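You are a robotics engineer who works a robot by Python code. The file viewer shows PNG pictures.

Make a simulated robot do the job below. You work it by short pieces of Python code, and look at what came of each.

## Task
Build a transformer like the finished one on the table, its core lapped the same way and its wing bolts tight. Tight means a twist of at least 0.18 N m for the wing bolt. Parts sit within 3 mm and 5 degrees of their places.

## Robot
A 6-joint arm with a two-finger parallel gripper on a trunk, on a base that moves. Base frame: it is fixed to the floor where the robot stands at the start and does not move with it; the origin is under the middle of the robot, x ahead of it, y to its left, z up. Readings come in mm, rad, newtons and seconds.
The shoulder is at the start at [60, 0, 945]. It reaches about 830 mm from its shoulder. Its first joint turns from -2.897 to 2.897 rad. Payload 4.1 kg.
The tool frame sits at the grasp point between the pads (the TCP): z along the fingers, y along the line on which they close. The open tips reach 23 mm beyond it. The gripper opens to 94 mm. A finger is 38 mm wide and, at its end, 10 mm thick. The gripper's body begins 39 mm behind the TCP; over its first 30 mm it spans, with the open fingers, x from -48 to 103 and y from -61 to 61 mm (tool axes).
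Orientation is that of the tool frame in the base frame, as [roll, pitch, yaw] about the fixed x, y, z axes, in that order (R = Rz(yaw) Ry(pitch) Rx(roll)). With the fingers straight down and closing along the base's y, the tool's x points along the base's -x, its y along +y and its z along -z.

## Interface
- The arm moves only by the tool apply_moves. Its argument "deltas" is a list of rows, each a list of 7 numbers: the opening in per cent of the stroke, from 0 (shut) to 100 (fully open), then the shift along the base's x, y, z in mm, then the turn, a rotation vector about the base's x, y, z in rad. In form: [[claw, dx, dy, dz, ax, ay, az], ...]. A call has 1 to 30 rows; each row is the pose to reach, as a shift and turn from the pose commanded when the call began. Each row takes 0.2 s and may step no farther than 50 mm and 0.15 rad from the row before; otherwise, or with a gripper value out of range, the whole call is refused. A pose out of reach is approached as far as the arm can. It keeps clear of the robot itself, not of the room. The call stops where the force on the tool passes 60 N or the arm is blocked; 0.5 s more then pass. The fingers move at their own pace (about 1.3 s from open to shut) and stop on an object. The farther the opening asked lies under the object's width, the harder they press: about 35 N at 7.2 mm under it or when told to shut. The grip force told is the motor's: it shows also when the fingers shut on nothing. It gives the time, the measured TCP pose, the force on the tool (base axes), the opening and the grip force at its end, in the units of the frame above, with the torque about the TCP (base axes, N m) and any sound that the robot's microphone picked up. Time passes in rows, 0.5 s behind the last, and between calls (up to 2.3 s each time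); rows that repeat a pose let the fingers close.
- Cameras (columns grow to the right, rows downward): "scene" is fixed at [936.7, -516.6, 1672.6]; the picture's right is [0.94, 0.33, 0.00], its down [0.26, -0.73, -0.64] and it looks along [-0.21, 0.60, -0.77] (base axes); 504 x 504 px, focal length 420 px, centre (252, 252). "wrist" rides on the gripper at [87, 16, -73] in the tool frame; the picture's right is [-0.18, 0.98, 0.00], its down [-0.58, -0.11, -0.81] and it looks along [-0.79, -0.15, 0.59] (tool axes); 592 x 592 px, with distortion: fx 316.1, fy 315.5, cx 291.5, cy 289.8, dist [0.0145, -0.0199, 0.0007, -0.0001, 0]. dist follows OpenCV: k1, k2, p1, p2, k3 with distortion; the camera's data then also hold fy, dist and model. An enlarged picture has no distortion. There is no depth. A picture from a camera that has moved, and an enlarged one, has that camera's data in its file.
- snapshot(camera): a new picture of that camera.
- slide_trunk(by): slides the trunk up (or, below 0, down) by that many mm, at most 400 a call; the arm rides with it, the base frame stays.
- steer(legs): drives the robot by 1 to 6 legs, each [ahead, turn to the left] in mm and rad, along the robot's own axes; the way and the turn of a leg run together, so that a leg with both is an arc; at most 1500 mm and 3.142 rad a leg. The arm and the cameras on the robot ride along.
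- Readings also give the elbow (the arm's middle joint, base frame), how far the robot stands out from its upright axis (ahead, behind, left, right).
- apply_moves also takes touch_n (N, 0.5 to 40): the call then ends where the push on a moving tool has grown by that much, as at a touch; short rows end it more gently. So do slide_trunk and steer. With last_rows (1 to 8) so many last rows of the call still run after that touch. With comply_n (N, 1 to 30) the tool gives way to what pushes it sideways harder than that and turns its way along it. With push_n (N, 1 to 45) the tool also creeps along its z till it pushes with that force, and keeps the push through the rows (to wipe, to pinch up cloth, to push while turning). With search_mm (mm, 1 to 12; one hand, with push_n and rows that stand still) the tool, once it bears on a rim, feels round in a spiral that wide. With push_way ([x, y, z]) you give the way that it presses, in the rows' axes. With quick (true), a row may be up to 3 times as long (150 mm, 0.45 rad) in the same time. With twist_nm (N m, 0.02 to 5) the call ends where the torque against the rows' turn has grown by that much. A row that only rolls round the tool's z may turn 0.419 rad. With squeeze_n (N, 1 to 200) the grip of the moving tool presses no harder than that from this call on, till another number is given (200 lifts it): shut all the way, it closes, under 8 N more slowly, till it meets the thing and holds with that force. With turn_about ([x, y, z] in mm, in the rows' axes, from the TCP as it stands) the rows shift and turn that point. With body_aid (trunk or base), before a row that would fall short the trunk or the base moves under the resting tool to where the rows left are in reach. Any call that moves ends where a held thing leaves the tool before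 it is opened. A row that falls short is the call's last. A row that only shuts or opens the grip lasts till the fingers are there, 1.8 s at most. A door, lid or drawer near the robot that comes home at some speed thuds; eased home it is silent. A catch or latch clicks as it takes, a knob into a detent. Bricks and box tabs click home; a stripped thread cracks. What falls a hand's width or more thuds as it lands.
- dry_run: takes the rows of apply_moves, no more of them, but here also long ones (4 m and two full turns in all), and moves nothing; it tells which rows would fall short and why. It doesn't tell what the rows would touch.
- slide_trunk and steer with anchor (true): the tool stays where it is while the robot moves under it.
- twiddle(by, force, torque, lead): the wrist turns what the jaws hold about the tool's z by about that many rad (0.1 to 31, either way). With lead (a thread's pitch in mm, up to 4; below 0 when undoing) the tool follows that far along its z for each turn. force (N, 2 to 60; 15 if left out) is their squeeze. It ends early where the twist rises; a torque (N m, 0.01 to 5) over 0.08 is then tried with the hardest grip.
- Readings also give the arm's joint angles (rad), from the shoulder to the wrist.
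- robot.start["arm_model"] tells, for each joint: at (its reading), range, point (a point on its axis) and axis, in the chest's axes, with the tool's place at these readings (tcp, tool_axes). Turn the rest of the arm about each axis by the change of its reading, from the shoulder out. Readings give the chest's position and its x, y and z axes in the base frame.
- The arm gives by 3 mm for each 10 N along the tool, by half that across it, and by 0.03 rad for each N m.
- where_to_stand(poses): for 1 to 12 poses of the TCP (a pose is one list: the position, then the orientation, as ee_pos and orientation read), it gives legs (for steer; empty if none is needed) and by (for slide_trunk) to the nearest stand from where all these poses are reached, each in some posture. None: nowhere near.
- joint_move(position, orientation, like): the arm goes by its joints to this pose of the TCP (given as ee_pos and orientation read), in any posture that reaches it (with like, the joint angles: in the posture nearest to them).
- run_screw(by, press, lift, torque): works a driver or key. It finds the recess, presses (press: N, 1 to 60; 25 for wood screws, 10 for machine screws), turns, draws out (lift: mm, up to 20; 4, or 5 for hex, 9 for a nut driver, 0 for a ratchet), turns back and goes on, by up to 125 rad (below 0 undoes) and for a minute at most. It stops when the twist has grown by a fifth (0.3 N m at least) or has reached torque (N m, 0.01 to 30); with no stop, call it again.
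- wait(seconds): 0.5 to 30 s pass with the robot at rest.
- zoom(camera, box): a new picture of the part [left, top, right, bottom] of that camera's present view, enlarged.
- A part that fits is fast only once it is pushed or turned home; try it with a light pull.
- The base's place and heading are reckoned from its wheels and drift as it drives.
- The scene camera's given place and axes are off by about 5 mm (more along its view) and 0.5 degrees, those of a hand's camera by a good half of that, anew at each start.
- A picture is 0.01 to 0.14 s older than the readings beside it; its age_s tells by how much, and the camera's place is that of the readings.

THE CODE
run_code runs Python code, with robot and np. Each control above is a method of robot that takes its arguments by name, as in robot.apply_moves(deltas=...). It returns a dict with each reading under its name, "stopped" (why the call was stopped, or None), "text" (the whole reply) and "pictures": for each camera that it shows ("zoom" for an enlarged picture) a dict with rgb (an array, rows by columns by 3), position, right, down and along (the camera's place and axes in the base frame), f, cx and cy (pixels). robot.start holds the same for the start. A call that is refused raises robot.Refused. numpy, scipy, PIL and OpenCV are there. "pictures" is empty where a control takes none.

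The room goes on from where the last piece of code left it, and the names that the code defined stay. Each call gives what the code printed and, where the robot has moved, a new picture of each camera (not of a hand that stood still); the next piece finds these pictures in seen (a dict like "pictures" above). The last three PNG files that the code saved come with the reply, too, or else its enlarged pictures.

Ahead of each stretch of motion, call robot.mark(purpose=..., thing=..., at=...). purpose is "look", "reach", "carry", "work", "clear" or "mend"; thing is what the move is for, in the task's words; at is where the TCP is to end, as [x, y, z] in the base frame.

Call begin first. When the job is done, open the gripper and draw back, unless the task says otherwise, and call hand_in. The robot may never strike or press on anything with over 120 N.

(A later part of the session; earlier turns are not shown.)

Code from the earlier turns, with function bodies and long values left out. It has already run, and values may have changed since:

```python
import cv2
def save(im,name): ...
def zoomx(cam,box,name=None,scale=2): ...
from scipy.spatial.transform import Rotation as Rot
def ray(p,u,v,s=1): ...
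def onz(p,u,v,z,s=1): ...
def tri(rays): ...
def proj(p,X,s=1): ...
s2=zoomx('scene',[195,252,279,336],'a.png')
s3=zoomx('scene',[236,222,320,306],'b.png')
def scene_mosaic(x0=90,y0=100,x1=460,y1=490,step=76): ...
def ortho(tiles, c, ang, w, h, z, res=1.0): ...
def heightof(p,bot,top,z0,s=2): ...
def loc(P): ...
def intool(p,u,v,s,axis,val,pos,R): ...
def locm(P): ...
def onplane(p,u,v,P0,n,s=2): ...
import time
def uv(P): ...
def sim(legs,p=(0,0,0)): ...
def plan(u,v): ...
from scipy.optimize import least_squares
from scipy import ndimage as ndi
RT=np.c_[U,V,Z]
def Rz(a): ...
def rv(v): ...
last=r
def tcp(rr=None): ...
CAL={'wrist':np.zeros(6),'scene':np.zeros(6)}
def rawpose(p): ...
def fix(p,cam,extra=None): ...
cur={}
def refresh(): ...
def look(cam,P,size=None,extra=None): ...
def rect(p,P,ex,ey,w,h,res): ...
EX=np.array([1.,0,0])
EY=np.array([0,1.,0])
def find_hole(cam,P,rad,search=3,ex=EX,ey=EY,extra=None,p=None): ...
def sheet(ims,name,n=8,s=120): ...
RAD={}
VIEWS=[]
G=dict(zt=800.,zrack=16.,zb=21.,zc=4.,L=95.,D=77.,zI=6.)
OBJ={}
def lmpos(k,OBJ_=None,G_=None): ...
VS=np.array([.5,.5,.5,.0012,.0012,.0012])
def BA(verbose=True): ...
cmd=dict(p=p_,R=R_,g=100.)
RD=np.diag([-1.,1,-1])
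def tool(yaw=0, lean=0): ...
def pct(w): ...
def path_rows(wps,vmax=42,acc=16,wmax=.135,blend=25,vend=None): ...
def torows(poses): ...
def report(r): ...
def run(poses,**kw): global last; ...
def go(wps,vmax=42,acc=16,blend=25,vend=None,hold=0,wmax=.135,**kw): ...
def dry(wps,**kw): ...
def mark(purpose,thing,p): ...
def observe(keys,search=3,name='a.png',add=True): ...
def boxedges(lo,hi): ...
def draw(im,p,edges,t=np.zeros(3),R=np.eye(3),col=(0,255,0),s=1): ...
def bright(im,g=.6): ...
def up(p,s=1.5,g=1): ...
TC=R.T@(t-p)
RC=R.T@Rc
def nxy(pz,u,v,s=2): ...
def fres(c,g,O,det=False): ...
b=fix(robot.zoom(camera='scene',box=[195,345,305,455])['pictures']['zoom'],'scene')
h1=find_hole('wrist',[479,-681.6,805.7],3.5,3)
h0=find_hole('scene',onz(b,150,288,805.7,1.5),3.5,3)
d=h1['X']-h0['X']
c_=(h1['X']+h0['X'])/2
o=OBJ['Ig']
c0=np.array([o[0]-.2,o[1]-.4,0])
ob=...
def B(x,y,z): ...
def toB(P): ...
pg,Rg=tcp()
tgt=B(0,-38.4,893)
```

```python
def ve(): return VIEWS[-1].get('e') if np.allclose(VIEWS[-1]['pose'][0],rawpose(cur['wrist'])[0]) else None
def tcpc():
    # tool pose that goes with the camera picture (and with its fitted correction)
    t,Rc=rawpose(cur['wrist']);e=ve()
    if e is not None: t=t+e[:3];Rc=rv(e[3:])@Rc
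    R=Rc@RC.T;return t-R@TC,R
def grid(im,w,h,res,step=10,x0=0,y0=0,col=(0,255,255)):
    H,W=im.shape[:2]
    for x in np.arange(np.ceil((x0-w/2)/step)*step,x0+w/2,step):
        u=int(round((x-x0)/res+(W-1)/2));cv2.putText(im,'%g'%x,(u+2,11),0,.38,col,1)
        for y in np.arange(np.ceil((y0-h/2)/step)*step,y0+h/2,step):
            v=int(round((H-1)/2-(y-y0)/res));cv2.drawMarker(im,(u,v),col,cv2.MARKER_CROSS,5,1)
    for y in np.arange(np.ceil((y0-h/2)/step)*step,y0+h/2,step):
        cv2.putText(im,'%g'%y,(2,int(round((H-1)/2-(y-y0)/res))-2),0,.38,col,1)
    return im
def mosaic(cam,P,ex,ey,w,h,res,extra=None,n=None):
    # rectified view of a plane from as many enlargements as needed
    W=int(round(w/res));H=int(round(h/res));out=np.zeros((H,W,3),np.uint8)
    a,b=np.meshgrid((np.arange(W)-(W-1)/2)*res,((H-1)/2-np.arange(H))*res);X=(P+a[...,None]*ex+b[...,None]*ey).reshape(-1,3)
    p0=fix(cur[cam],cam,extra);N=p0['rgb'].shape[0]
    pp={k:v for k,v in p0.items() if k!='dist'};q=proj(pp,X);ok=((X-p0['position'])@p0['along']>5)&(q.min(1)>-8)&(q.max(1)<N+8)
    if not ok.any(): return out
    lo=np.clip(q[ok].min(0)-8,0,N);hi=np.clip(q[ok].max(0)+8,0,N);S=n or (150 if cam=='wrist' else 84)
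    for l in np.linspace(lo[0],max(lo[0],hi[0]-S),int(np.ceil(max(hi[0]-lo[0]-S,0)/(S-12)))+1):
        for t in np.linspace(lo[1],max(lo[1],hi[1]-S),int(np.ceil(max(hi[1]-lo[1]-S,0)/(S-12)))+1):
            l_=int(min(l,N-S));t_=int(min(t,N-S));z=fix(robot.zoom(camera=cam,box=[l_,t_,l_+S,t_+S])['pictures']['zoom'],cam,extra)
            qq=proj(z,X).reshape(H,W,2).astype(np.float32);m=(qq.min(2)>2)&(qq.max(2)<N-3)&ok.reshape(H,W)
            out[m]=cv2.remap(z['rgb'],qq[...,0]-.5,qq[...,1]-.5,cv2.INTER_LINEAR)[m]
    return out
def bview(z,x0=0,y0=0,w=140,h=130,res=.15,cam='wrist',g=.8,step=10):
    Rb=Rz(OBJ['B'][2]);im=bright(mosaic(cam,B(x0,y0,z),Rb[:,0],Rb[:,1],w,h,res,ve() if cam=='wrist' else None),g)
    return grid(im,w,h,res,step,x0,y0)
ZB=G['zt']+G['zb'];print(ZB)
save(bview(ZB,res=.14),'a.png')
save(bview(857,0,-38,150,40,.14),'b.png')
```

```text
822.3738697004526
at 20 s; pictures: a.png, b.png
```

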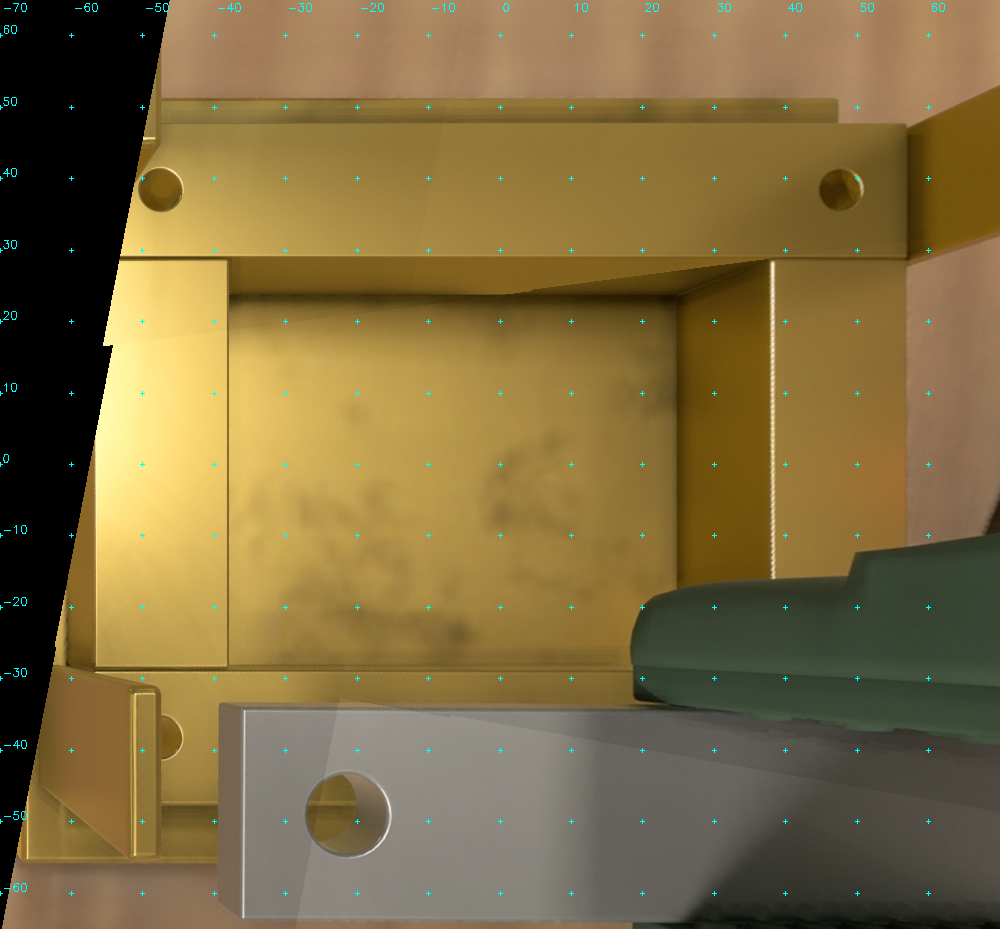

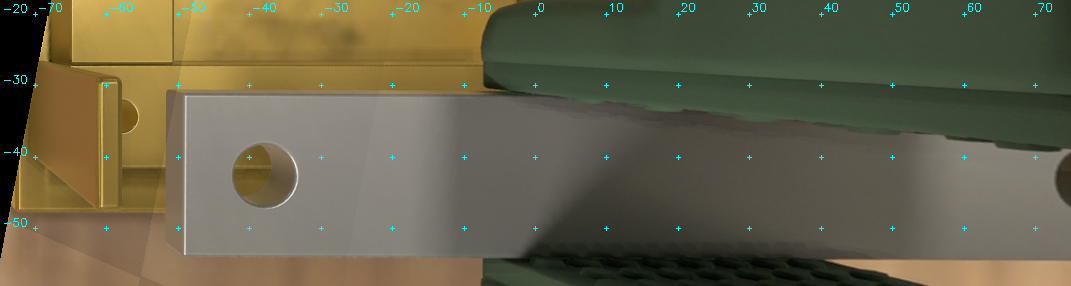

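```python
def find_hole(cam,P,rad,search=3,ex=EX,ey=EY,extra=None,p=None):
    P=np.array(P,float); S=search+rad+3;res=0.1
    if p is None:
        p0=fix(cur[cam],cam,extra);q=proj(p0,P)[0];N=p0['rgb'].shape[0]
        if (P-p0['position'])@p0['along']<10 or q.min()<6 or q.max()>N-6: return None
        p=look(cam,[P+S*(i*ex+j*ey) for i in(-1,1) for j in(-1,1)],extra=extra)
    im=rect(p,P,ex,ey,2*S,2*S,res); g=ndi.gaussian_filter(np.log(im.astype(float)+12),(1.5,1.5,0))
    gy,gx=np.gradient(g,axis=(0,1));n=g.shape[0];m=(n-1)/2
    a=(gx*gx).sum(2);b=(gx*gy).sum(2);c=(gy*gy).sum(2);s=1/(a+c+0.008**2)
    k=int(rad/res+6);yy,xx=np.mgrid[-k:k+1,-k:k+1];rr=np.hypot(xx,yy)+1e-6;w=np.exp(-((rr-rad/res)/1.5)**2/2);cx_,cy_=xx/rr,yy/rr
    sc_=cv2.filter2D((a-c)*s,-1,w*(cx_**2-cy_**2))+cv2.filter2D(2*b*s,-1,w*2*cx_*cy_)
    Y,X=np.mgrid[:n,:n];sc_[np.hypot(X-m,Y-m)>search/res]=-1e9
    cy,cx=np.unravel_index(sc_.argmax(),sc_.shape);score=sc_.max()/w.sum();c=np.array([cx,cy,rad/res],float)
    th=np.linspace(0,2*np.pi,72,endpoint=False)
    for it,wd in enumerate((4,3,2.5)):
        rs=c[2]+np.arange(-wd,wd+.1,.25);co=[c[1]+np.outer(np.sin(th),rs),c[0]+np.outer(np.cos(th),rs)]
        d=sum(np.gradient(ndi.map_coordinates(g[...,i],co,order=1),axis=1)**2 for i in range(3));rb=rs[d.argmax(1)]
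        px=c[0]+rb*np.cos(th);py=c[1]+rb*np.sin(th)
        f=least_squares(lambda c:np.hypot(px-c[0],py-c[1])-c[2],c,loss='cauchy',f_scale=1);c=f.x
    X=P+(c[0]-m)*res*ex+(m-c[1])*res*ey
    d=X-p['position'];xy=np.array([d@p['right'],d@p['down']])/(d@p['along'])
    im=bright(im,.7);cv2.circle(im,(int(c[0]*16),int(c[1]*16)),int(c[2]*16),(0,255,0),1,cv2.LINE_AA,4)
    return dict(X=X,r=c[2]*res,score=score,rms=np.median(abs(f.fun))*res,xy=xy,im=im,dist=np.linalg.norm(d),o=p['position'])
def isgood(h,rad): return h is not None and h['score']>.33 and h['rms']<.11 and abs(h['r']-rad)<.35
def observe(keys,search=3,name='a.png',add=True):
    obs={};ims=[]
    for k in keys:
        rad=RAD.get(k,3.5);h=find_hole('wrist',lmpos(k),rad,search)
        if h is None: continue
        good=isgood(h,rad)
        im=cv2.resize(h['im'],(120,120),interpolation=cv2.INTER_AREA);cv2.putText(im,k+('' if good else ' X'),(2,14),0,.5,(255,255,255),1);ims.append(im)
        if good: obs[k]=h;print(k,(h['X']-lmpos(k))[:2],end=' ')
    print()
    if name and ims: sheet(ims,name,min(10,len(ims)),90)
    if obs and add: VIEWS.append(dict(cam='wrist',pose=rawpose(cur['wrist']),obs=obs))
    return obs
def inhand_I(zt,x0=0,name='b.png',rad=3.5):
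    p,R=tcpc();e=ve();out=[];ims=[]
    for sx in(1,-1):
        h=find_hole('wrist',p+R@[x0+sx*47.5,0,zt],rad,3.5,-R[:,0],R[:,1],e);ims.append(h['im'])
        out.append(R.T@(h['X']-p));print('hole in tool',out[-1],'r',round(h['r'],2),round(h['score'],2),round(h['rms'],2))
    if name: sheet(ims,name,2,110)
    print('spacing',np.linalg.norm(out[0]-out[1]));return out
hI=inhand_I(18.0)
```

```text
hole in tool [47.42 -0.13 18.  ] r 3.63 0.94 0.03
hole in tool [-47.09  -0.05  18.  ] r 3.48 0.87 0.03
spacing 94.51465703189251
at 20 s; pictures: b.png
```

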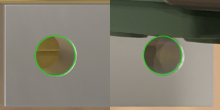

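```python
def report(r):
    p,R=tcp(r)
    print('t',r['time_s'],'p',p,'B',toB(p)[:2],'err',p-cmd['p'],(Rot.from_matrix(R@cmd['R'].T).as_rotvec()*1000).round(0),'F',(RT.T@np.array(r['contact_force'])).round(1),'M',RT.T@np.array(r['torque']),'w',r['width'],r['grasp_force'])
    known=set(robot.start)
    ex=[l for l in r['text'].split('\n') if l.split(':')[0] not in known and l.strip() and not l.startswith('joints allow')]
    if ex: print('   ',[e[:110] if e.startswith('stopped in row') else e for e in ex])
def run(poses,**kw):
    global last
    while poses:
        n=min(30,len(poses));ch,poses=poses[:n],poses[n:];prev=(cmd['p'],cmd['R'],cmd['g'])
        r=robot.apply_moves(deltas=torows(ch),**kw);last=r
        cmd.update(p=ch[-1][0],R=ch[-1][1],g=ch[-1][2])
        if r['stopped'] or 'short' in r['text']:
            # the commanded pose now lies on the rows' line, as far along as the tool got
            p,R=tcp(r);L=[prev]+ch;best=None
            for a,b in zip(L[:-1],L[1:]):
                d=b[0]-a[0];t=np.clip((p-a[0])@d/max(d@d,1e-9),0,1);q=a[0]+t*d
                if best is None or np.linalg.norm(q-p)<best[0]-1e-6: best=(np.linalg.norm(q-p),q,rv(Rot.from_matrix(b[1]@a[1].T).as_rotvec()*t)@a[1],b[2])
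            cmd.update(p=best[1],R=best[2],g=best[3]);report(r);break
        report(r)
    refresh();return r
def offs():
    p,R=tcpc();return cmd['p']-p,cmd['R']@R.T
def line(p0,p1,R,g,step):
    n=max(1,int(np.ceil(np.linalg.norm(p1-p0)/step)));return [(p0+(p1-p0)*(i+1)/n,R,g) for i in range(n)]
dp,dR=offs();print(toB(tcpc()[0]),dp,Rot.from_matrix(dR).as_rotvec()*1000)
dp[2]=0;Rb=dR@tool(OBJ['B'][2]);g=cmd['g']
a=B(0,-38.3,886)+dp;b=B(0,-38.3,850)+dp;c_=B(0,-38.3,843)+dp
r=run(line(cmd['p'],a,Rb,g,4)+line(a,b,Rb,g,4)+line(b,c_,Rb,g,1),touch_n=3)
observe(['B2','B3'],3,None);BA(0);print(toB(tcpc()[0]))
save(bview(ZB+6,0,-38,150,50,.15),'a.png')
```

```text
[  0.04 -39.   894.75] [-0.17  0.41 -1.75] [1.92 3.75 5.17]
t 23.9 p [ 507.9  -513.85  845.8 ] B [  0.68 -38.84] err [ 0.88 -0.92  0.  ] [ 1. -2. -1.] F [ 0.4 -0.1  0.6] M [ 0.02 -0.08  0.  ] w 18.6 27.6
    ['stopped in row 17: the force on the tool changed by as much as was asked; the commanded pose now lies on the r']
B2 [1.24 1.52] B3 [2.31 1.59] 
[  0.4  -38.97 847.05]
at 24 s; pictures: scene, wrist, a.png
```

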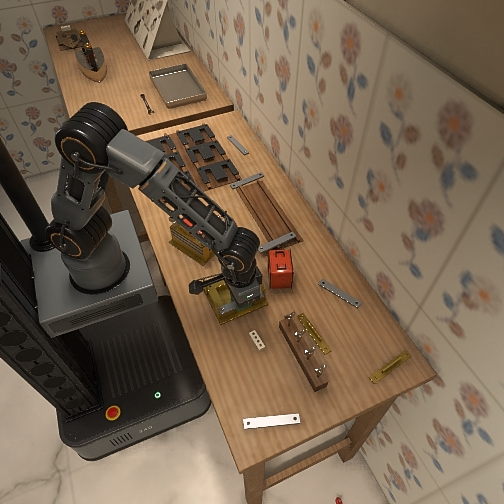

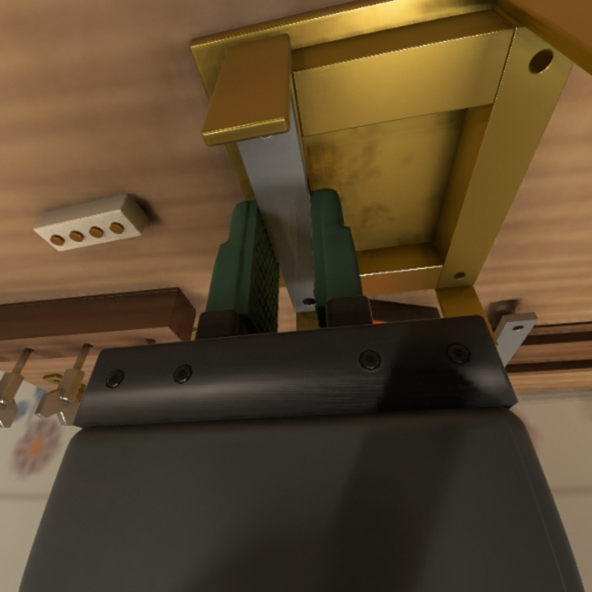

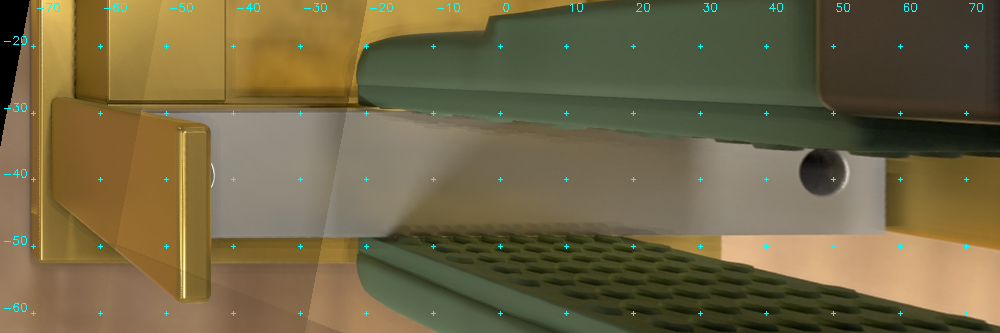

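```python
sn=robot.snapshot(camera='wrist');print(sn['text'])
t,Rc=rawpose(cur['wrist']);print(t-Rc@RC.T@TC, tcp()[0], rawpose(last['pictures']['wrist'])[0],t)
BA(8)
```

```text
taken
Traceback (most recent call last):
  File "code29", line 3, in <module>
    t,Rc=rawpose(cur['wrist']);print(t-Rc@RC.T@TC, tcp()[0], rawpose(last['pictures']['wrist'])[0],t)
                                                                     ~~~~~~~~~~~~~~~~^^^^^^^^^
KeyError: 'wrist'
at 24 s; pictures: none, as the robot has not moved
```

```python
t,Rc=rawpose(cur['wrist']);print(t-Rc@RC.T@TC, tcp()[0], t, rawpose(sn['pictures']['wrist'])[0],TC)
BA(8)
```

```text
[ 508.34 -513.18  847.85] [ 507.9  -513.85  845.8 ] [ 420.37 -501.89  921.5 ] [ 420.37 -501.89  921.5 ] [ 87.35  16.32 -73.44]
wrist [-0.15 -0.95 -4.99] [-4.56 -3.7   1.09] sd [0.23 0.39 0.75] [1.01 1.7  1.25]
scene [-4.08 -3.38 -8.25] [-11.08 -11.3   -8.3 ]
{'zt': np.float64(800.14), 'zrack': np.float64(17.27), 'zb': np.float64(22.55), 'zc': np.float64(3.81), 'L': np.float64(95.04), 'D': np.float64(76.75), 'zI': np.float64(5.99), 'hw': np.float64(18.33), 'ins': np.float64(0.76), 'tip': np.float64(23.07)} sd zt 0.81 base [ 505.43 -474.94] 2.78
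scene 32 rms 0.096 max 0.38 e [-0. -0.  0.] [-0.  0.  0.]
wrist 9 rms 0.037 max 0.09 e [0.03 0.23 0.68] [-0.09  0.68 -0.46]
wrist 9 rms 0.033 max 0.08 e [ 0.61 -0.25 -0.3 ] [-0.35 -1.84  0.41]
wrist 4 rms 0.022 max 0.04 e [-0.47  0.59  0.74] [ 0.55 -0.16 -0.45]
wrist 4 rms 0.005 max 0.01 e [ 0.56  0.37 -0.14] [ 0.31 -0.27  0.42]
wrist 3 rms 0.015 max 0.03 e [-0.12 -0.31 -0.18] [-0.33  0.36  0.02]
wrist 2 rms 0.007 max 0.01 e [-0.57 -0.63 -0.76] [-0.57  0.58 -0.03]
at 24 s; pictures: none, as the robot has not moved
```

```python
def big(k=3,rows=370):
    p0=cur['wrist'];W=592*k;H=rows*k;out=np.zeros((H,W,3),np.uint8);ok=np.zeros((H,W),bool)
    f=316.1*k;cx=291.5*k;cy=289.8*k;xx,yy=np.meshgrid((np.arange(W)+.5-cx)/f,(np.arange(H)+.5-cy)/f)
    for t in(0,176):
        for l in(0,131,262,392):
            z=robot.zoom(camera='wrist',box=[l,t,l+200,t+200])['pictures']['zoom']
            u=(xx*z['f']+z['cx']).astype(np.float32);v=(yy*z['f']+z['cy']).astype(np.float32);m=(u>1)&(u<591)&(v>1)&(v<591)&~ok
            out[m]=cv2.remap(z['rgb'],u-.5,v-.5,cv2.INTER_CUBIC)[m];ok|=m
    return dict(rgb=out,ok=ok,f=f,cx=cx,cy=cy,**{a:p0[a] for a in('position','right','down','along')})
def hit(o,P,boxes):
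    blocked=np.zeros(len(P),bool)
    for (lo,hi,t,R) in boxes:
        oo=R.T@(o-t);d=(P-t)@R-oo;d=np.where(abs(d)<1e-9,1e-9,d)
        t1=(np.array(lo)-oo)/d;t2=(np.array(hi)-oo)/d;a=np.minimum(t1,t2).max(1);b=np.maximum(t1,t2).min(1)
        blocked|=(a<b)&(b>0)&(a<1-1e-4)
    return blocked
def shrink(b,s): return (np.array(b[0],float)+s,np.array(b[1],float)-s)
def handboxes(p,R,w):
    bx=[([-19.5,w/2-.5,-1],[19.5,w/2+11,24]),([-19.5,w/2-.5,-40],[20.5,w/2+15,1]),([-19.5,-w/2-11,-1],[19.5,-w/2+.5,24]),([-19.5,-w/2-15,-40],[20.5,-w/2+.5,1]),([-30,-58,-150],[24,58,-38])]
    return [(lo,hi,p,R) for lo,hi in bx]
def samples(edges,step=1.5,end=1.5):
    I=[];T=[]
    for i,(a,b) in enumerate(edges):
        L=np.linalg.norm(np.array(b,float)-a);n=max(1,int((L-2*end)/step))
        for t in (np.linspace(end/L,1-end/L,n) if n>1 else [.5]): I.append(i);T.append(t)
    return np.array(I),np.array(T)
def ptsof(edges,I,T):
    E=np.array(edges,float);A=E[I,0];D=E[I,1]-A;return A+D*T[:,None],D/np.linalg.norm(D,axis=1)[:,None]
def measure(p,P,D,win):
    if 'lg' not in p['raw']: p['raw']['lg']=ndi.gaussian_filter(np.log(p['rgb'].astype(np.float32)+14),(1,1,0))
    g=p['raw']['lg'];H,W=g.shape[:2];q=proj(p,P);tg=proj(p,P+D*.1)-q;tg/=np.linalg.norm(tg,axis=1)[:,None]+1e-9;n=np.c_[-tg[:,1],tg[:,0]]
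    dep=(P-p['position'])@p['along'];sc_=p['f']/np.maximum(dep,1);wpx=np.maximum(win*sc_,2.)
    s=np.linspace(-1,1,41);off=wpx[:,None]*s;pr=0
    for al in(-.5,0,.5):
        X=q[:,None]+off[...,None]*n[:,None]+(al*sc_)[:,None,None]*tg[:,None]
        pr=pr+np.stack([ndi.map_coordinates(g[...,i],[X[...,1]-.5,X[...,0]-.5],order=1,mode='nearest') for i in range(3)],-1)/3
    gr=np.sqrt((np.gradient(pr,axis=1)**2).sum(-1))/(wpx[:,None]/20);sco=gr*np.exp(-s**2*.7);j=np.clip(sco.argmax(1),1,39);r=np.arange(len(P))
    den=gr[r,j-1]-2*gr[r,j]+gr[r,j+1];dj=np.clip(np.where(den<-1e-9,(gr[r,j-1]-gr[r,j+1])/(2*np.minimum(den,-1e-9)),0),-.5,.5)
    m=q+n*((j+dj-20)/20*wpx)[:,None]
    good=(gr[r,j]>.012)&(j>1)&(j<39)&(dep>10)&(q[:,0]>wpx+8)&(q[:,0]<W-wpx-8)&(q[:,1]>wpx+8)&(q[:,1]<H-wpx-8)
    if 'ok' in p: good&=p['ok'][np.clip(q[:,1].astype(int),0,H-1),np.clip(q[:,0].astype(int),0,W-1)]
    return m,n,sc_,good
def efit(model,x0,prior,cams,wins=(2,1.2,.7,.5),sig=.35):
    """model(x,i)->(list of (edges,boxes,t,R), extra occluders, camera dict) for camera i"""
    x=np.array(x0,float)
    for win in wins:
        M=[]
        for i in range(cams):
            objs,occ,p=model(x,i);bx=list(occ)+[shrink(b,.12)+(t,R) for _,bs,t,R in objs for b in bs];Mi=[]
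            for ed,_,t,R in objs:
                if not len(ed): Mi.append(None);continue
                I,T=samples(ed);P,D=ptsof(ed,I,T);P=P@R.T+t;D=D@R.T
                m,n,s,g=measure(p,P,D,win);v=~hit(p['position'],P,bx);k=g&v
                Mi.append((I[k],T[k],m[k],n[k],s[k]))
            M.append(Mi)
        def f(x,det=False):
            res=[];D=[]
            for i in range(cams):
                objs,_,p=model(x,i);Di=[]
                for (ed,_,t,R),mm in zip(objs,M[i]):
                    if mm is None or not len(mm[0]): Di.append(None);continue
                    I,T,m,n,s=mm;P,_=ptsof(ed,I,T);e=((proj(p,P@R.T+t)-m)*n).sum(1)/s;Di.append((m,e,I))
                    cnt=np.bincount(I)[I];c=.15+win*.1
                    res.append(np.sign(e)*c*np.sqrt(np.log1p((e/c)**2))/(sig*.4)/np.sqrt(np.minimum(cnt,100)/np.minimum(np.sqrt(cnt),4)))
                D.append(Di)
            return D if det else np.concatenate(res+[(x-x0)/prior])
        s=least_squares(f,x,x_scale=prior,max_nfev=15);x=s.x
    return x,np.sqrt(np.diag(np.linalg.pinv(s.jac.T@s.jac))),f(x,True)
def show(model,x,D,i=0,name='a.png',maxw=950,g=.75,only=None):
    objs,occ,p=model(x,i);im=bright(p['rgb'],g).copy();bx=list(occ)+[shrink(b,.12)+(t,R) for _,bs,t,R in objs for b in bs];al=[]
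    for k,((ed,_,t,R),d) in enumerate(zip(objs,D[i])):
        if not len(ed): continue
        I,T=samples(ed,1.5,0.01);P,_=ptsof(ed,I,T);P=P@R.T+t;P=P[~hit(p['position'],P,bx)&((P-p['position'])@p['along']>10)]
        if len(P):
            q=proj(p,P)
            for a in q[(abs(q)<5000).all(1)]: cv2.circle(im,(int(a[0]*16-8),int(a[1]*16-8)),26,[(0,255,0),(0,255,255),(255,0,255),(80,140,255)][k%4],-1,cv2.LINE_AA,4)
        if d is not None and (only is None or k in only): al.append(d[0])
    al=np.vstack(al);lo=np.clip(al.min(0)-40,0,None).astype(int);hi=(al.max(0)+40).astype(int);im=im[lo[1]:hi[1],lo[0]:hi[0]]
    s=min(1.5,maxw/max(im.shape[:2]));save(cv2.resize(im,None,fx=s,fy=s,interpolation=cv2.INTER_AREA if s<1 else cv2.INTER_CUBIC),name)
# base model, z from the ledge top
BD=dict(rx=57.,ry=47.8,ix=38.,iy=28.9,pi=57.9,po=60.9,p0=28.8,p1=47.8,pt=35.,px=63.,py=60.,pz=-16.,fl=-16.)
def base_model(d=BD,covered=False):
    bs=[([-d['px'],-d['py'],d['pz']-6],[d['px'],d['py'],d['pz']])];ed=[]
    for s in(-1,1):
        bs+=[([-d['rx'],min(s*d['iy'],s*d['ry']),d['pz']],[d['rx'],max(s*d['iy'],s*d['ry']),0]),([min(s*d['ix'],s*d['rx']),-d['iy']-1,d['pz']],[max(s*d['ix'],s*d['rx']),d['iy']+1,0])]
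        ed+=[([-d['rx'],s*d['ry'],0],[d['rx'],s*d['ry'],0]),([s*d['rx'],-d['iy'],0],[s*d['rx'],d['iy'],0]),([-d['px'],s*d['py'],d['pz']],[d['px'],s*d['py'],d['pz']]),([s*d['px'],-d['py'],d['pz']],[s*d['px'],d['py'],d['pz']])]
        if not covered: ed+=[([-d['ix'],s*d['iy'],0],[d['ix'],s*d['iy'],0]),([s*d['ix'],-d['iy'],0],[s*d['ix'],d['iy'],0])]
        for q in(-1,1):
            b=([min(s*d['pi'],s*d['po']),min(q*d['p0'],q*d['p1']),d['pz']],[max(s*d['pi'],s*d['po']),max(q*d['p0'],q*d['p1']),d['pt']]);bs.append(b)
            ed+=[(a,c) for a,c in boxedges(*b) if max(a[2],c[2])>0]
    return ed,bs
def I_model():
    b=([-57,-9.5,0],[57,9.5,6]);return [(a,c) for a,c in boxedges(*b) if min(a[2],c[2])>0],[b]
def ring(x,y,z,r,n=12):
    th=np.linspace(0,2*np.pi,n+1);r=r/np.cos(np.pi/n);P=np.c_[x+r*np.cos(th),y+r*np.sin(th),z+0*th];return list(zip(P[:-1],P[1:]))
t0=time.time();bg=big();print(time.time()-t0)
sb=robot.zoom(camera='scene',box=[195,252,279,336])
dk=[k for k in BD if k!='fl'];pw=last['width']
def model(x,i):
    d=dict(zip(dk,x[:len(dk)]));e=x[len(dk):];ed,bs=base_model(d);o=OBJ['B']
    for sx in(-1,1):
        for sy in(-1,1): ed=ed+ring(sx*47.5,sy*38.38,0,2.95)
    objs=[(ed,bs,B(0,0,ZB),Rz(o[2]))]
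    if i==0:
        p=fix(bg,'wrist',e[:6]);R=np.c_[p['right'],p['down'],p['along']]@rv(-CAL['wrist'][3:])@RC.T;t=rawpose(bg)[0]+e[:3]-R@TC
        objs.append(([],[([-57,-9.5,18.3],[57,9.5,24.3])],t,R))
        return objs,handboxes(t,R,pw),p
    return objs,[],fix(s2,'scene',np.r_[e[6:9],0,0,0])
x0=np.r_[[BD[k] for k in dk],np.zeros(9)];pr=np.r_[[1.]*len(dk),1,1,1,.0015,.0015,.0015,1,1,1]
x,sd,D=efit(model,x0,pr,2)
print({k:(round(a,2),round(b,2)) for k,a,b in zip(dk,x,sd)});print(x[len(dk):],sd[len(dk):])
show(model,x,D,0,'a.png');show(model,x,D,1,'b.png',800)
```

```text
7.197654962539673
{'rx': (np.float64(56.71), np.float64(0.05)), 'ry': (np.float64(47.89), np.float64(0.06)), 'ix': (np.float64(38.12), np.float64(0.05)), 'iy': (np.float64(29.03), np.float64(0.05)), 'pi': (np.float64(58.16), np.float64(0.04)), 'po': (np.float64(61.29), np.float64(0.04)), 'p0': (np.float64(28.95), np.float64(0.04)), 'p1': (np.float64(47.62), np.float64(0.05)), 'pt': (np.float64(34.93), np.float64(0.09)), 'px': (np.float64(63.87), np.float64(0.06)), 'py': (np.float64(59.85), np.float64(0.05)), 'pz': (np.float64(-17.15), np.float64(0.08))}
[-0.65 -0.64 -0.72 -0.    0.    0.   -0.07 -0.19 -0.07] [0.08 0.11 0.11 0.   0.   0.   0.09 0.25 0.4 ]
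at 24 s; pictures: a.png, b.png
```

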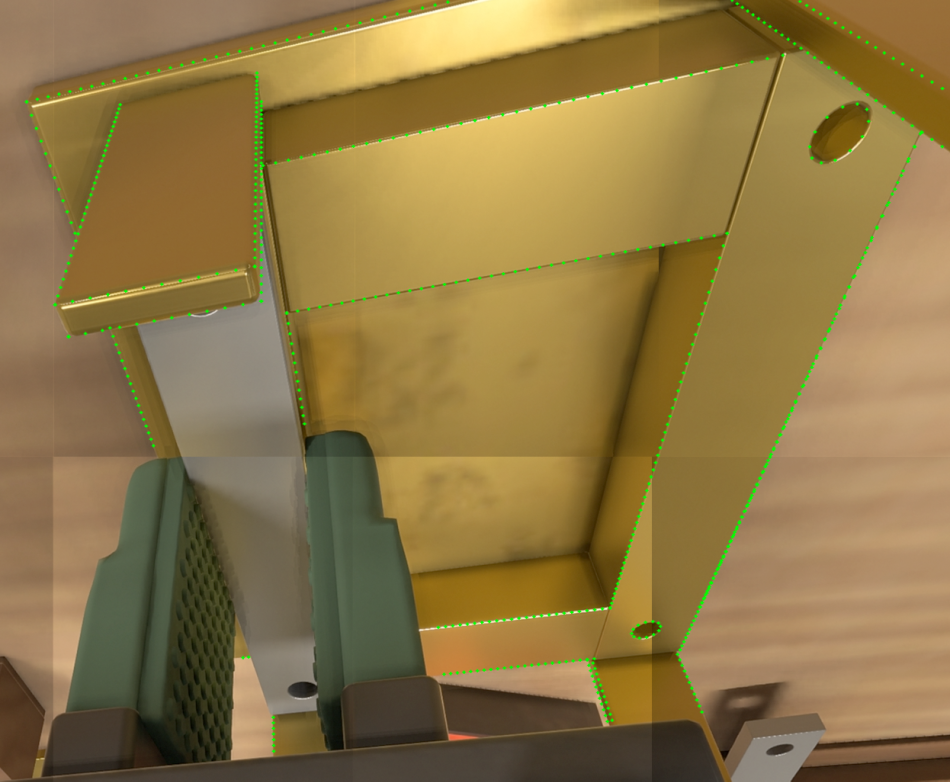

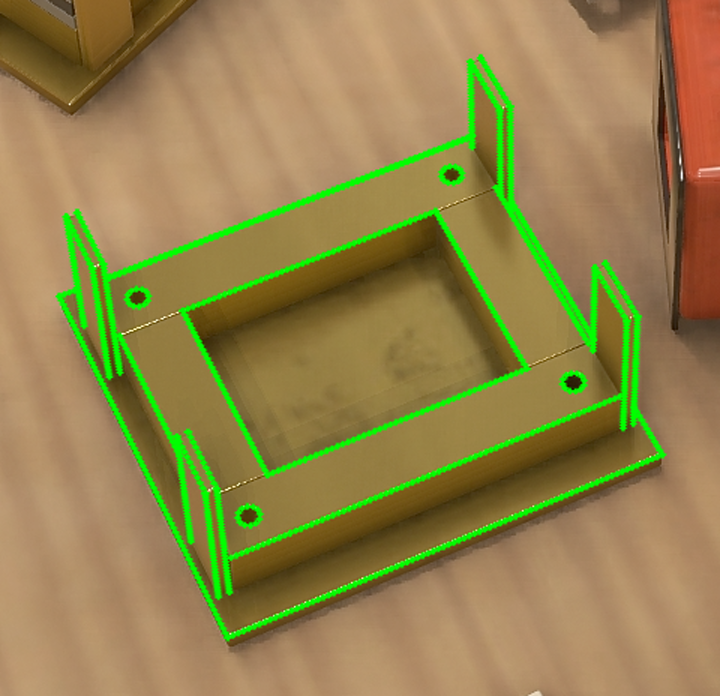

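```python
BD.update(rx=56.9,ry=47.9,ix=38.1,iy=29.,pi=58.2,po=61.2,p0=29.,p1=47.7,pt=35.,px=63.3,py=59.9,pz=-16.5)
def big(k=3,rows=370):
    p0=cur['wrist'];W=592*k;H=rows*k;out=np.zeros((H,W,3),np.float32);wt=np.zeros((H,W),np.float32)
    f=316.1*k;cx=291.5*k;cy=289.8*k;xx,yy=np.meshgrid((np.arange(W)+.5-cx)/f,(np.arange(H)+.5-cy)/f)
    for t in(0,170):
        for l in(0,131,262,392):
            z=robot.zoom(camera='wrist',box=[l,t,l+200,t+200])['pictures']['zoom']
            u=(xx*z['f']+z['cx']).astype(np.float32);v=(yy*z['f']+z['cy']).astype(np.float32)
            w=np.clip(np.minimum(np.minimum(u,592-u),np.minimum(v,592-v))-1,0,80)**2
            im=cv2.remap(z['rgb'],u-.5,v-.5,cv2.INTER_CUBIC).astype(np.float32);m=(w>0)&(wt>0)
            if m.any(): im*=(out[m]/wt[m][:,None]).mean(0)/im[m].mean(0)
            out+=im*w[...,None];wt+=w
    out/=np.maximum(wt,1e-6)[...,None];out*=min(1.,255/np.percentile(out.max(2),99.5))
    return dict(rgb=np.clip(out,0,255).astype(np.uint8),ok=wt>50,f=f,cx=cx,cy=cy,**{a:p0[a] for a in('position','right','down','along')})
ZB=G['zt']+G['zb']
PLACED={}   # name -> (model, x,y,z,yaw) in the base's frame
ST=dict(covered=False)
def toolpose(bg,e):
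    t,Rc=rawpose(bg);R=rv(e[3:6])@Rc@RC.T;return t+e[:3]-R@TC,R
def locate(held=None,free=(),name='a.png',wins=(2.5,1.4,.8,.5),maxw=900,hp=(1,.5,.5,.02,.02,.01),fp=(1,1.5,.02),camp=1.,only=None,quiet=False):
    """fit the camera against the base; also a held part (model,t,R in tool) and placed parts named in free"""
    bg=big();w=last['width'];Rb=Rz(OBJ['B'][2]);free=list(free);bm=base_model(BD,ST['covered'])
    if not ST['covered']:
        bm=(bm[0]+sum([ring(sx*47.5,sy*38.38,0,2.95) for sx in(-1,1) for sy in(-1,1)],[]),bm[1])
    def model(x,i):
        p=fix(bg,'wrist',x[:6]);t,R=toolpose(bg,x);objs=[bm+(B(0,0,ZB),Rb)]
        if held: objs.append(held[0]+(t+R@(held[1]+x[6:9]),R@held[2]@rv(x[9:12])))
        for k,(m,a,b,z,yw) in PLACED.items():
            if k in free: j=12+3*free.index(k);a,b,yw=a+x[j],b+x[j+1],yw+x[j+2]
            objs.append((m[0] if k in free else [],m[1],B(a,b,ZB+z),Rb@Rz(yw)))
        return objs,handboxes(t,R,w),p
    pr=np.r_[camp,camp,camp,.0015,.0015,.0015,hp,np.tile(fp,len(free))]
    x,sd,D=efit(model,np.zeros(len(pr)),pr,1,wins)
    if name: show(model,x,D,0,name,maxw,only=only)
    t,R=toolpose(bg,x);out=dict(p=t,R=R,e=x[:6],bg=bg,D=D,model=model,x=x)
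    VE['pose']=rawpose(bg)[0];VE['e']=x[:6]
    print('cam e',x[:3],(x[3:6]*1000).round(1),'sd',sd[:3],'tcp in B',toB(t)-[0,0,ZB])
    if held:
        out['ht']=held[1]+x[6:9];out['hR']=held[2]@rv(x[9:12]);P=toB(t+R@out['ht'])-[0,0,ZB];an=Rot.from_matrix(Rb.T@R@out['hR']).as_euler('xyz')
        out['P']=P;out['ang']=an;print('held in B',P,'deg',np.degrees(an),'| in hand shift',x[6:9],np.degrees(x[9:12]),'sd',sd[6:9],np.degrees(sd[9:12]))
    for i,k in enumerate(free):
        j=12+3*i;m,a,b,z,yw=PLACED[k];PLACED[k]=(m,a+x[j],b+x[j+1],z,yw+x[j+2]);print(k,np.array(PLACED[k][1:3]),'yaw',round(np.degrees((PLACED[k][4]+np.pi/2)%np.pi-np.pi/2),2),'sd',sd[j:j+2],np.degrees(sd[j+2]).round(2))
    return out
VE={'pose':np.zeros(3),'e':None}
def ve():
    t=rawpose(cur['wrist'])[0]
    if np.allclose(VE['pose'],t): return VE['e']
    return VIEWS[-1].get('e') if np.allclose(VIEWS[-1]['pose'][0],t) else None
def I_model():
    b=([-57,-9.5,0],[57,9.5,6]);return [(a,c) for a,c in boxedges(*b) if min(a[2],c[2])>0]+ring(47.5,0,6,3.55)+ring(-47.5,0,6,3.55),[b]
IM=I_model()
mark('carry','I lamination',B(0,-38.4,847))
run([(cmd['p']+Rz(OBJ['B'][2])@[-.3,.7,.2],cmd['R'],cmd['g'])])
L=locate((IM,np.array([0,-.1,24.4]),RD))
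```

```text
t 24.4 p [ 507.02 -512.75  847.3 ] B [ -0.25 -37.84] err [ 0.33 -0.5   1.3 ] [ 1. -2. -3.] F [-0.2 -0.1 -1. ] M [-0.03 -0.08  0.  ] w 18.6 27.0
cam e [ 0.5  -2.22  1.07] [-1.  -1.7  2.5] sd [0.06 0.11 0.09] tcp in B [  0.16 -38.55  24.94]
held in B [ -0.01 -38.33   1.08] deg [-0.63  0.53  0.03] | in hand shift [ 0.11  0.29 -0.54] [-0.71  0.41 -0.23] sd [0.32 0.11 0.38] [0.87 0.23 0.07]
at 24 s; pictures: scene, wrist, a.png
```

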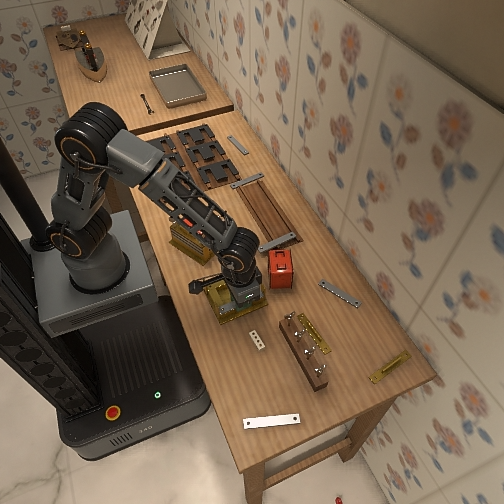

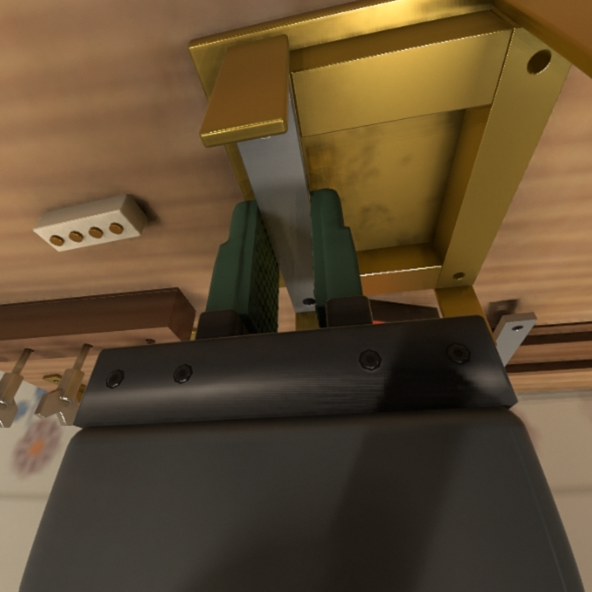

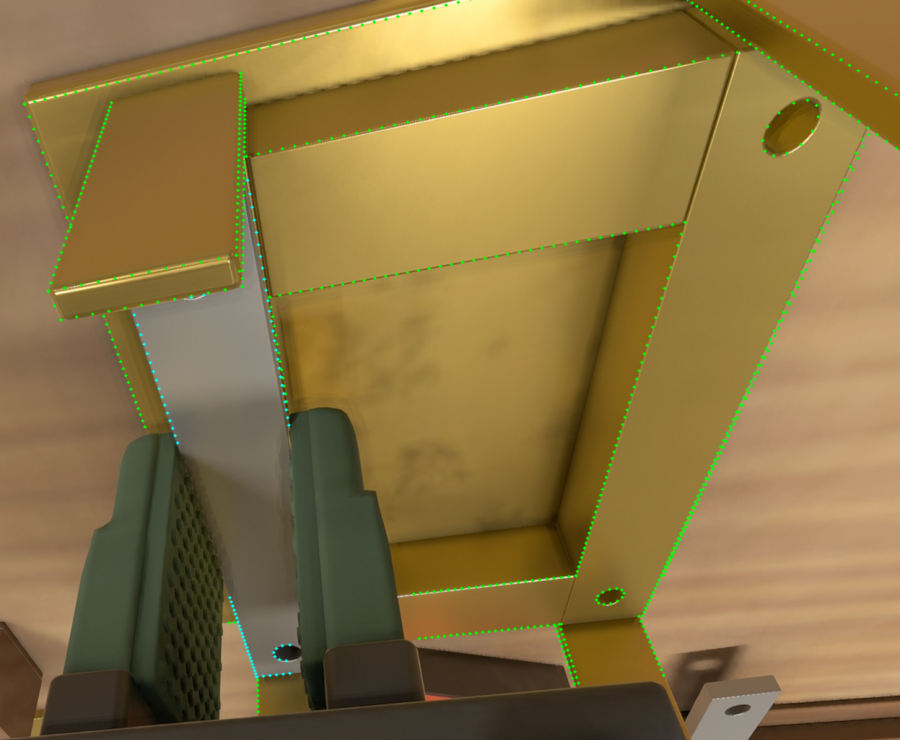

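```python
VS[:3]=.9
mark('clear','I lamination',B(0,-38.4,915))
run([(cmd['p']+[0,0,-.4],cmd['R'],cmd['g']),(cmd['p']+[0,0,-.4],cmd['R'],pct(27))])
go([(cmd['p']+[0,0,30],None,pct(30)),(cmd['p']+[8,6,72],None,pct(74))])
PLACED['I1']=(IM,0,-38.4,0,0)
observe(['B0','B1','B2','B3','Id0','Id1'],3,None);BA(1+1)
ZB=G['zt']+G['zb']
L=locate(free=['I1'])
```

```text
t 25.3 p [ 506.37 -512.27  845.6 ] B [ -0.88 -37.33] err [-0.32 -0.02  0.  ] [ 1. -2. -1.] F [0.3 0.2 0.5] M [ 0.01 -0.02  0.  ] w 27.3 0.1
t 26.6 p [ 513.11 -506.12  919.3 ] B [  6.15 -31.51] err [-1.58  0.13  1.7 ] [-1. -2. -1.] F [0.3 0.3 0.5] M [ 0.01 -0.01  0.03] w 74.3 0.1
B3 [-0.04  0.71] Id0 [0.08 0.6 ] 
wrist [-0.19 -0.96 -4.91] [-4.55 -3.45  1.11] sd [0.26 0.39 0.76] [1.03 1.91 1.38]
scene [-4.28 -3.14 -7.75] [-10.86 -11.15  -8.46]
{'zt': np.float64(800.16), 'zrack': np.float64(17.23), 'zb': np.float64(22.46), 'zc': np.float64(3.8), 'L': np.float64(95.01), 'D': np.float64(76.74), 'zI': np.float64(5.99), 'hw': np.float64(18.32), 'ins': np.float64(0.73), 'tip': np.float64(23.07)} sd zt 0.89 base [ 505.46 -474.87] 2.8
wrist 2 rms 0.003 max 0.0 e [-0.59 -0.55 -0.88] [-0.19  0.27 -0.05]
wrist 2 rms 0.025 max 0.03 e [ 0.01 -0.67  0.03] [-0.19  0.06  0.65]
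cam e [ 0.74 -1.28  1.12] [0.3 3.9 3.6] sd [0.15 0.23 0.17] tcp in B [  7.77 -33.    95.64]
I1 [  0.41 -37.88] yaw 0.36 sd [0.05 0.06] 0.06
at 27 s; pictures: scene, wrist, a.png
```

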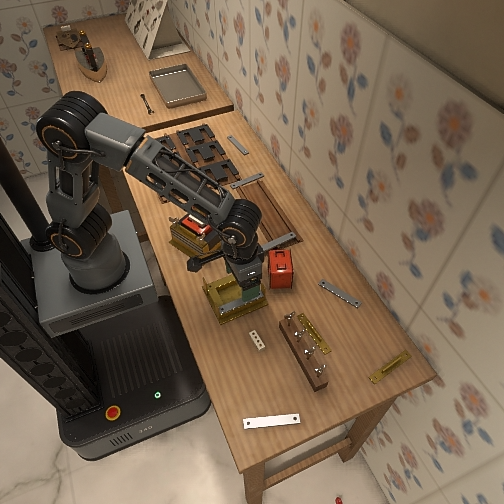

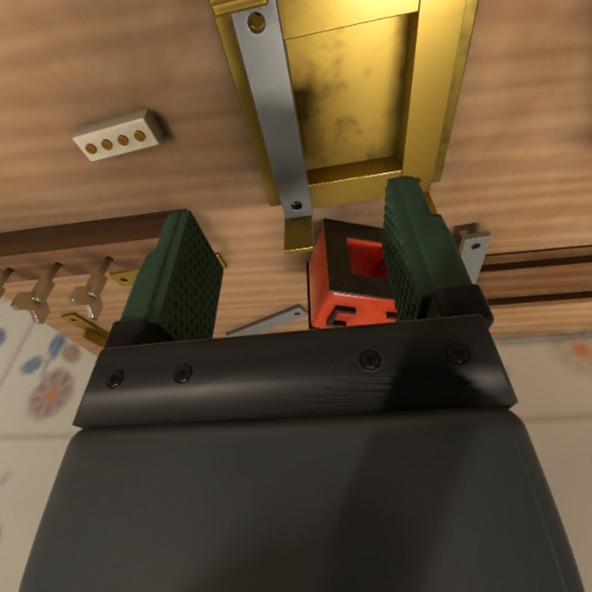

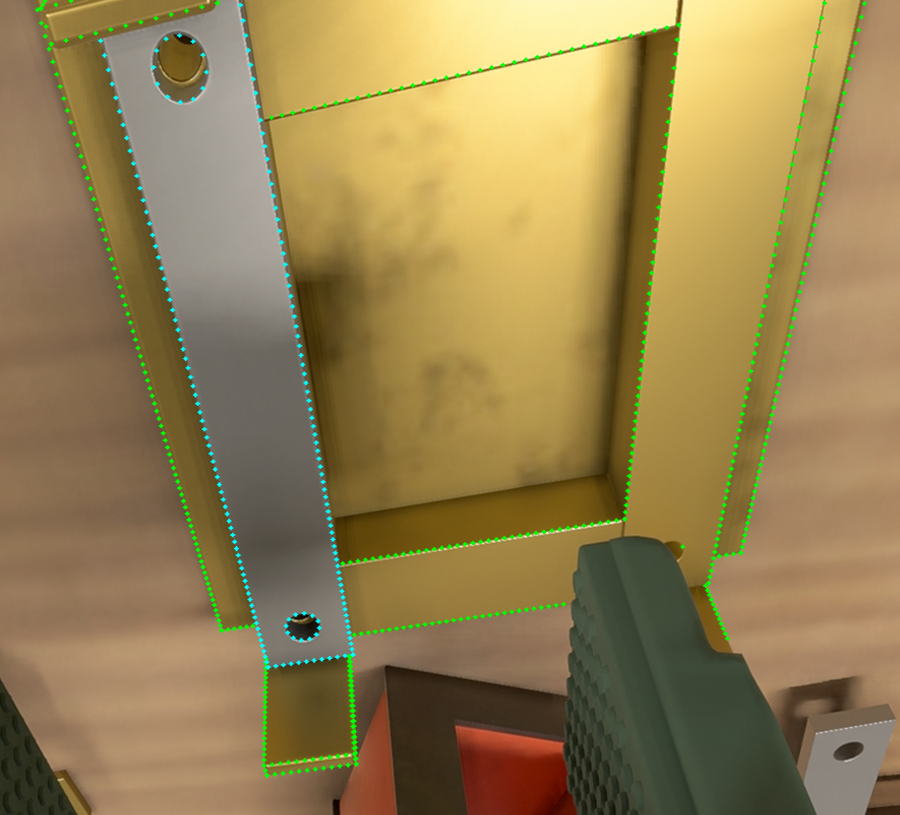

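```python
CD=dict(cw=36.,cl=27.5,ch=72.,ft=1.6,wx=20.5,w0=16.,w1=55.,rw=35.,rt=70.)
def coil_model(d=CD,red=False):
    bs=[];ed=[]
    for s in(-1,1):
        y0,y1=sorted([s*d['cl'],s*(d['cl']-d['ft'])]);y=s*d['cl']
        bs+=[([-d['cw'],y0,0],[-d['wx'],y1,d['ch']]),([d['wx'],y0,0],[d['cw'],y1,d['ch']]),([-d['wx']-1,y0,0],[d['wx']+1,y1,d['w0']]),([-d['wx']-1,y0,d['w1']],[d['wx']+1,y1,d['ch']])]
        for (a,b,c) in[(d['cw'],0,d['ch']),(d['wx'],d['w0'],d['w1'])]:
            ed+=[([-a,y,b],[a,y,b]),([-a,y,c],[a,y,c]),([-a,y,b],[-a,y,c]),([a,y,b],[a,y,c])]
        y=s*(d['cl']-d['ft']);a,c=d['cw'],d['ch']
        ed+=[([-a,y,c],[a,y,c]),([-a,y,0],[-a,y,c]),([a,y,0],[a,y,c])]
    l=d['cl']-.5
    bs+=[([-d['rw'],-l,1],[-d['wx'],l,d['rt']]),([d['wx'],-l,1],[d['rw'],l,d['rt']]),([-d['wx']-1,-l,1],[d['wx']+1,l,d['w0']]),([-d['wx']-1,-l,d['w1']],[d['wx']+1,l,d['rt']])]
    return ed,bs
sc3=fix(s3,'scene');wc=fix(L['bg'],'wrist',L['e'])
for a,b in [((409,815),(414,600)),((666,803),(688,597))]: print(heightof(sc3,a,b,G['zt']))
C=[onz(sc3,*q,872,2) for q in [(409,600),(692,597),(653,320),(385,333)]]
print(np.array(C),[np.linalg.norm(C[i]-C[(i+1)%4]) for i in range(4)])
cc=np.mean(C,0);d=C[3]-C[0]+C[2]-C[1];ya=np.arctan2(d[1],d[0]);print(cc,np.degrees(ya))
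dk=['cw','cl','ch','ft','wx','w0','w1'];tp,Rp=L['p'],L['R']
def model(x,i):
    d=dict(CD);d.update(zip(dk,x[:7]));objs=[coil_model(d)+(np.r_[x[7:9],G['zt']],Rz(x[9])),([],base_model()[1],B(0,0,ZB),Rz(OBJ['B'][2]))]
    return (objs,handboxes(tp,Rp,74),wc) if i==0 else (objs,[],sc3)
x0=np.r_[[CD[k] for k in dk],cc[:2],ya];pr=np.r_[2,2,2,.5,2,2,2,2,2,.03]
x,sd,D=efit(model,x0,pr,2,wins=(3.5,2.5,1.5,.8,.6))
print({k:(round(a,2),round(b,2)) for k,a,b in zip(dk,x,sd)},x[7:9],np.degrees(x[9]));xc=x
show(model,x,D,0,'a.png',600);show(model,x,D,1,'b.png',600)
```

```text
(array([ 594.01, -492.67,  800.16]), np.float64(75.84898370000144), np.float64(0.649989195057056))
(array([ 644.74, -511.1 ,  800.16]), np.float64(72.69497296079169), np.float64(0.355832520579842))
[[ 593.28 -489.07  872.  ]
 [ 645.2  -510.5   872.  ]
 [ 669.69 -443.59  872.  ]
 [ 617.2  -424.88  872.  ]] [np.float64(56.17046025425406), np.float64(71.2430440649608), np.float64(55.73111200309938), np.float64(68.49115395136748)]
[ 631.34 -467.01  872.  ] 69.73370865766883
{'cw': (np.float64(36.05), np.float64(0.41)), 'cl': (np.float64(26.51), np.float64(0.03)), 'ch': (np.float64(72.59), np.float64(0.08)), 'ft': (np.float64(0.02), np.float64(0.05)), 'wx': (np.float64(18.66), np.float64(0.4)), 'w0': (np.float64(18.74), np.float64(0.12)), 'w1': (np.float64(54.36), np.float64(0.12))} [ 629.62 -468.25] 69.95590394203352
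at 27 s; pictures: a.png, b.png
```

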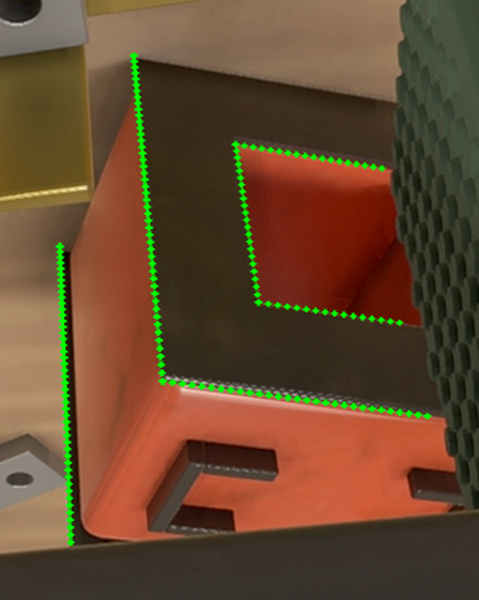

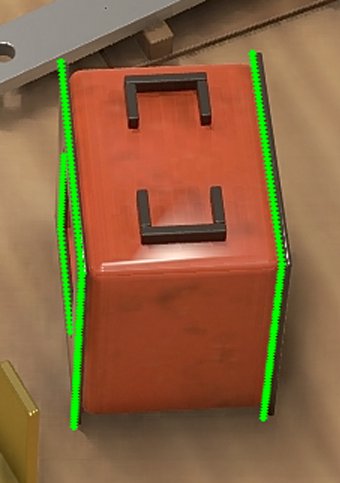

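```python
ya=np.radians(69.9);cc=np.array([630.3,-467.8,0])
mark('reach','coil',cc+[0,0,872])
go([(cc+[0,0,921],tool(ya),pct(74))])
bg=big();wc2=fix(bg,'wrist');tp2,Rp2=tcpc()
def model(x,i):
    d=dict(CD);d.update(zip(dk,x[:7]));objs=[coil_model(d)+(np.r_[x[7:9],G['zt']],Rz(x[9])),([],base_model()[1],B(0,0,ZB),Rz(OBJ['B'][2]))]
    if i==2: return objs,handboxes(tp2+x[10:13],Rp2,74),fix(bg,'wrist',np.r_[x[10:13],0,0,0])
    return (objs,handboxes(tp,Rp,74),wc) if i==0 else (objs,[],sc3)
CD.update(cl=28,ft=1.5,ch=73.3,cw=36.5,w0=17,w1=56,wx=20)
x0=np.r_[[CD[k] for k in dk],cc[:2],ya,0,0,0];pr=np.r_[2,1,2,.1,2,2,2,2,2,.03,1,1,1]
x,sd,D=efit(model,x0,pr,3,wins=(1.6,1.2,.8,.6))
print({k:(round(a,2),round(b,2)) for k,a,b in zip(dk,x,sd)},x[7:9],np.degrees(x[9]),x[10:]);xc=x
show(model,x,D,2,'a.png',800);show(model,x,D,1,'b.png',600)
```

```text
t 29.4 p [ 629.7  -468.14  921.2 ] B [124.43   0.65] err [-0.6  -0.34  0.2 ] [-0. -4. -3.] F [-0.6 -0.   0.5] M [0.01 0.01 0.02] w 74.3 0.0
{'cw': (np.float64(35.77), np.float64(0.18)), 'cl': (np.float64(27.14), np.float64(0.03)), 'ch': (np.float64(72.56), np.float64(0.08)), 'ft': (np.float64(1.24), np.float64(0.04)), 'wx': (np.float64(18.64), np.float64(0.21)), 'w0': (np.float64(16.63), np.float64(0.11)), 'w1': (np.float64(54.38), np.float64(0.11))} [ 630.18 -468.56] 69.8538611260244 [ 0.6   0.28 -3.47]
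at 29 s; pictures: scene, wrist, a.png, b.png
```

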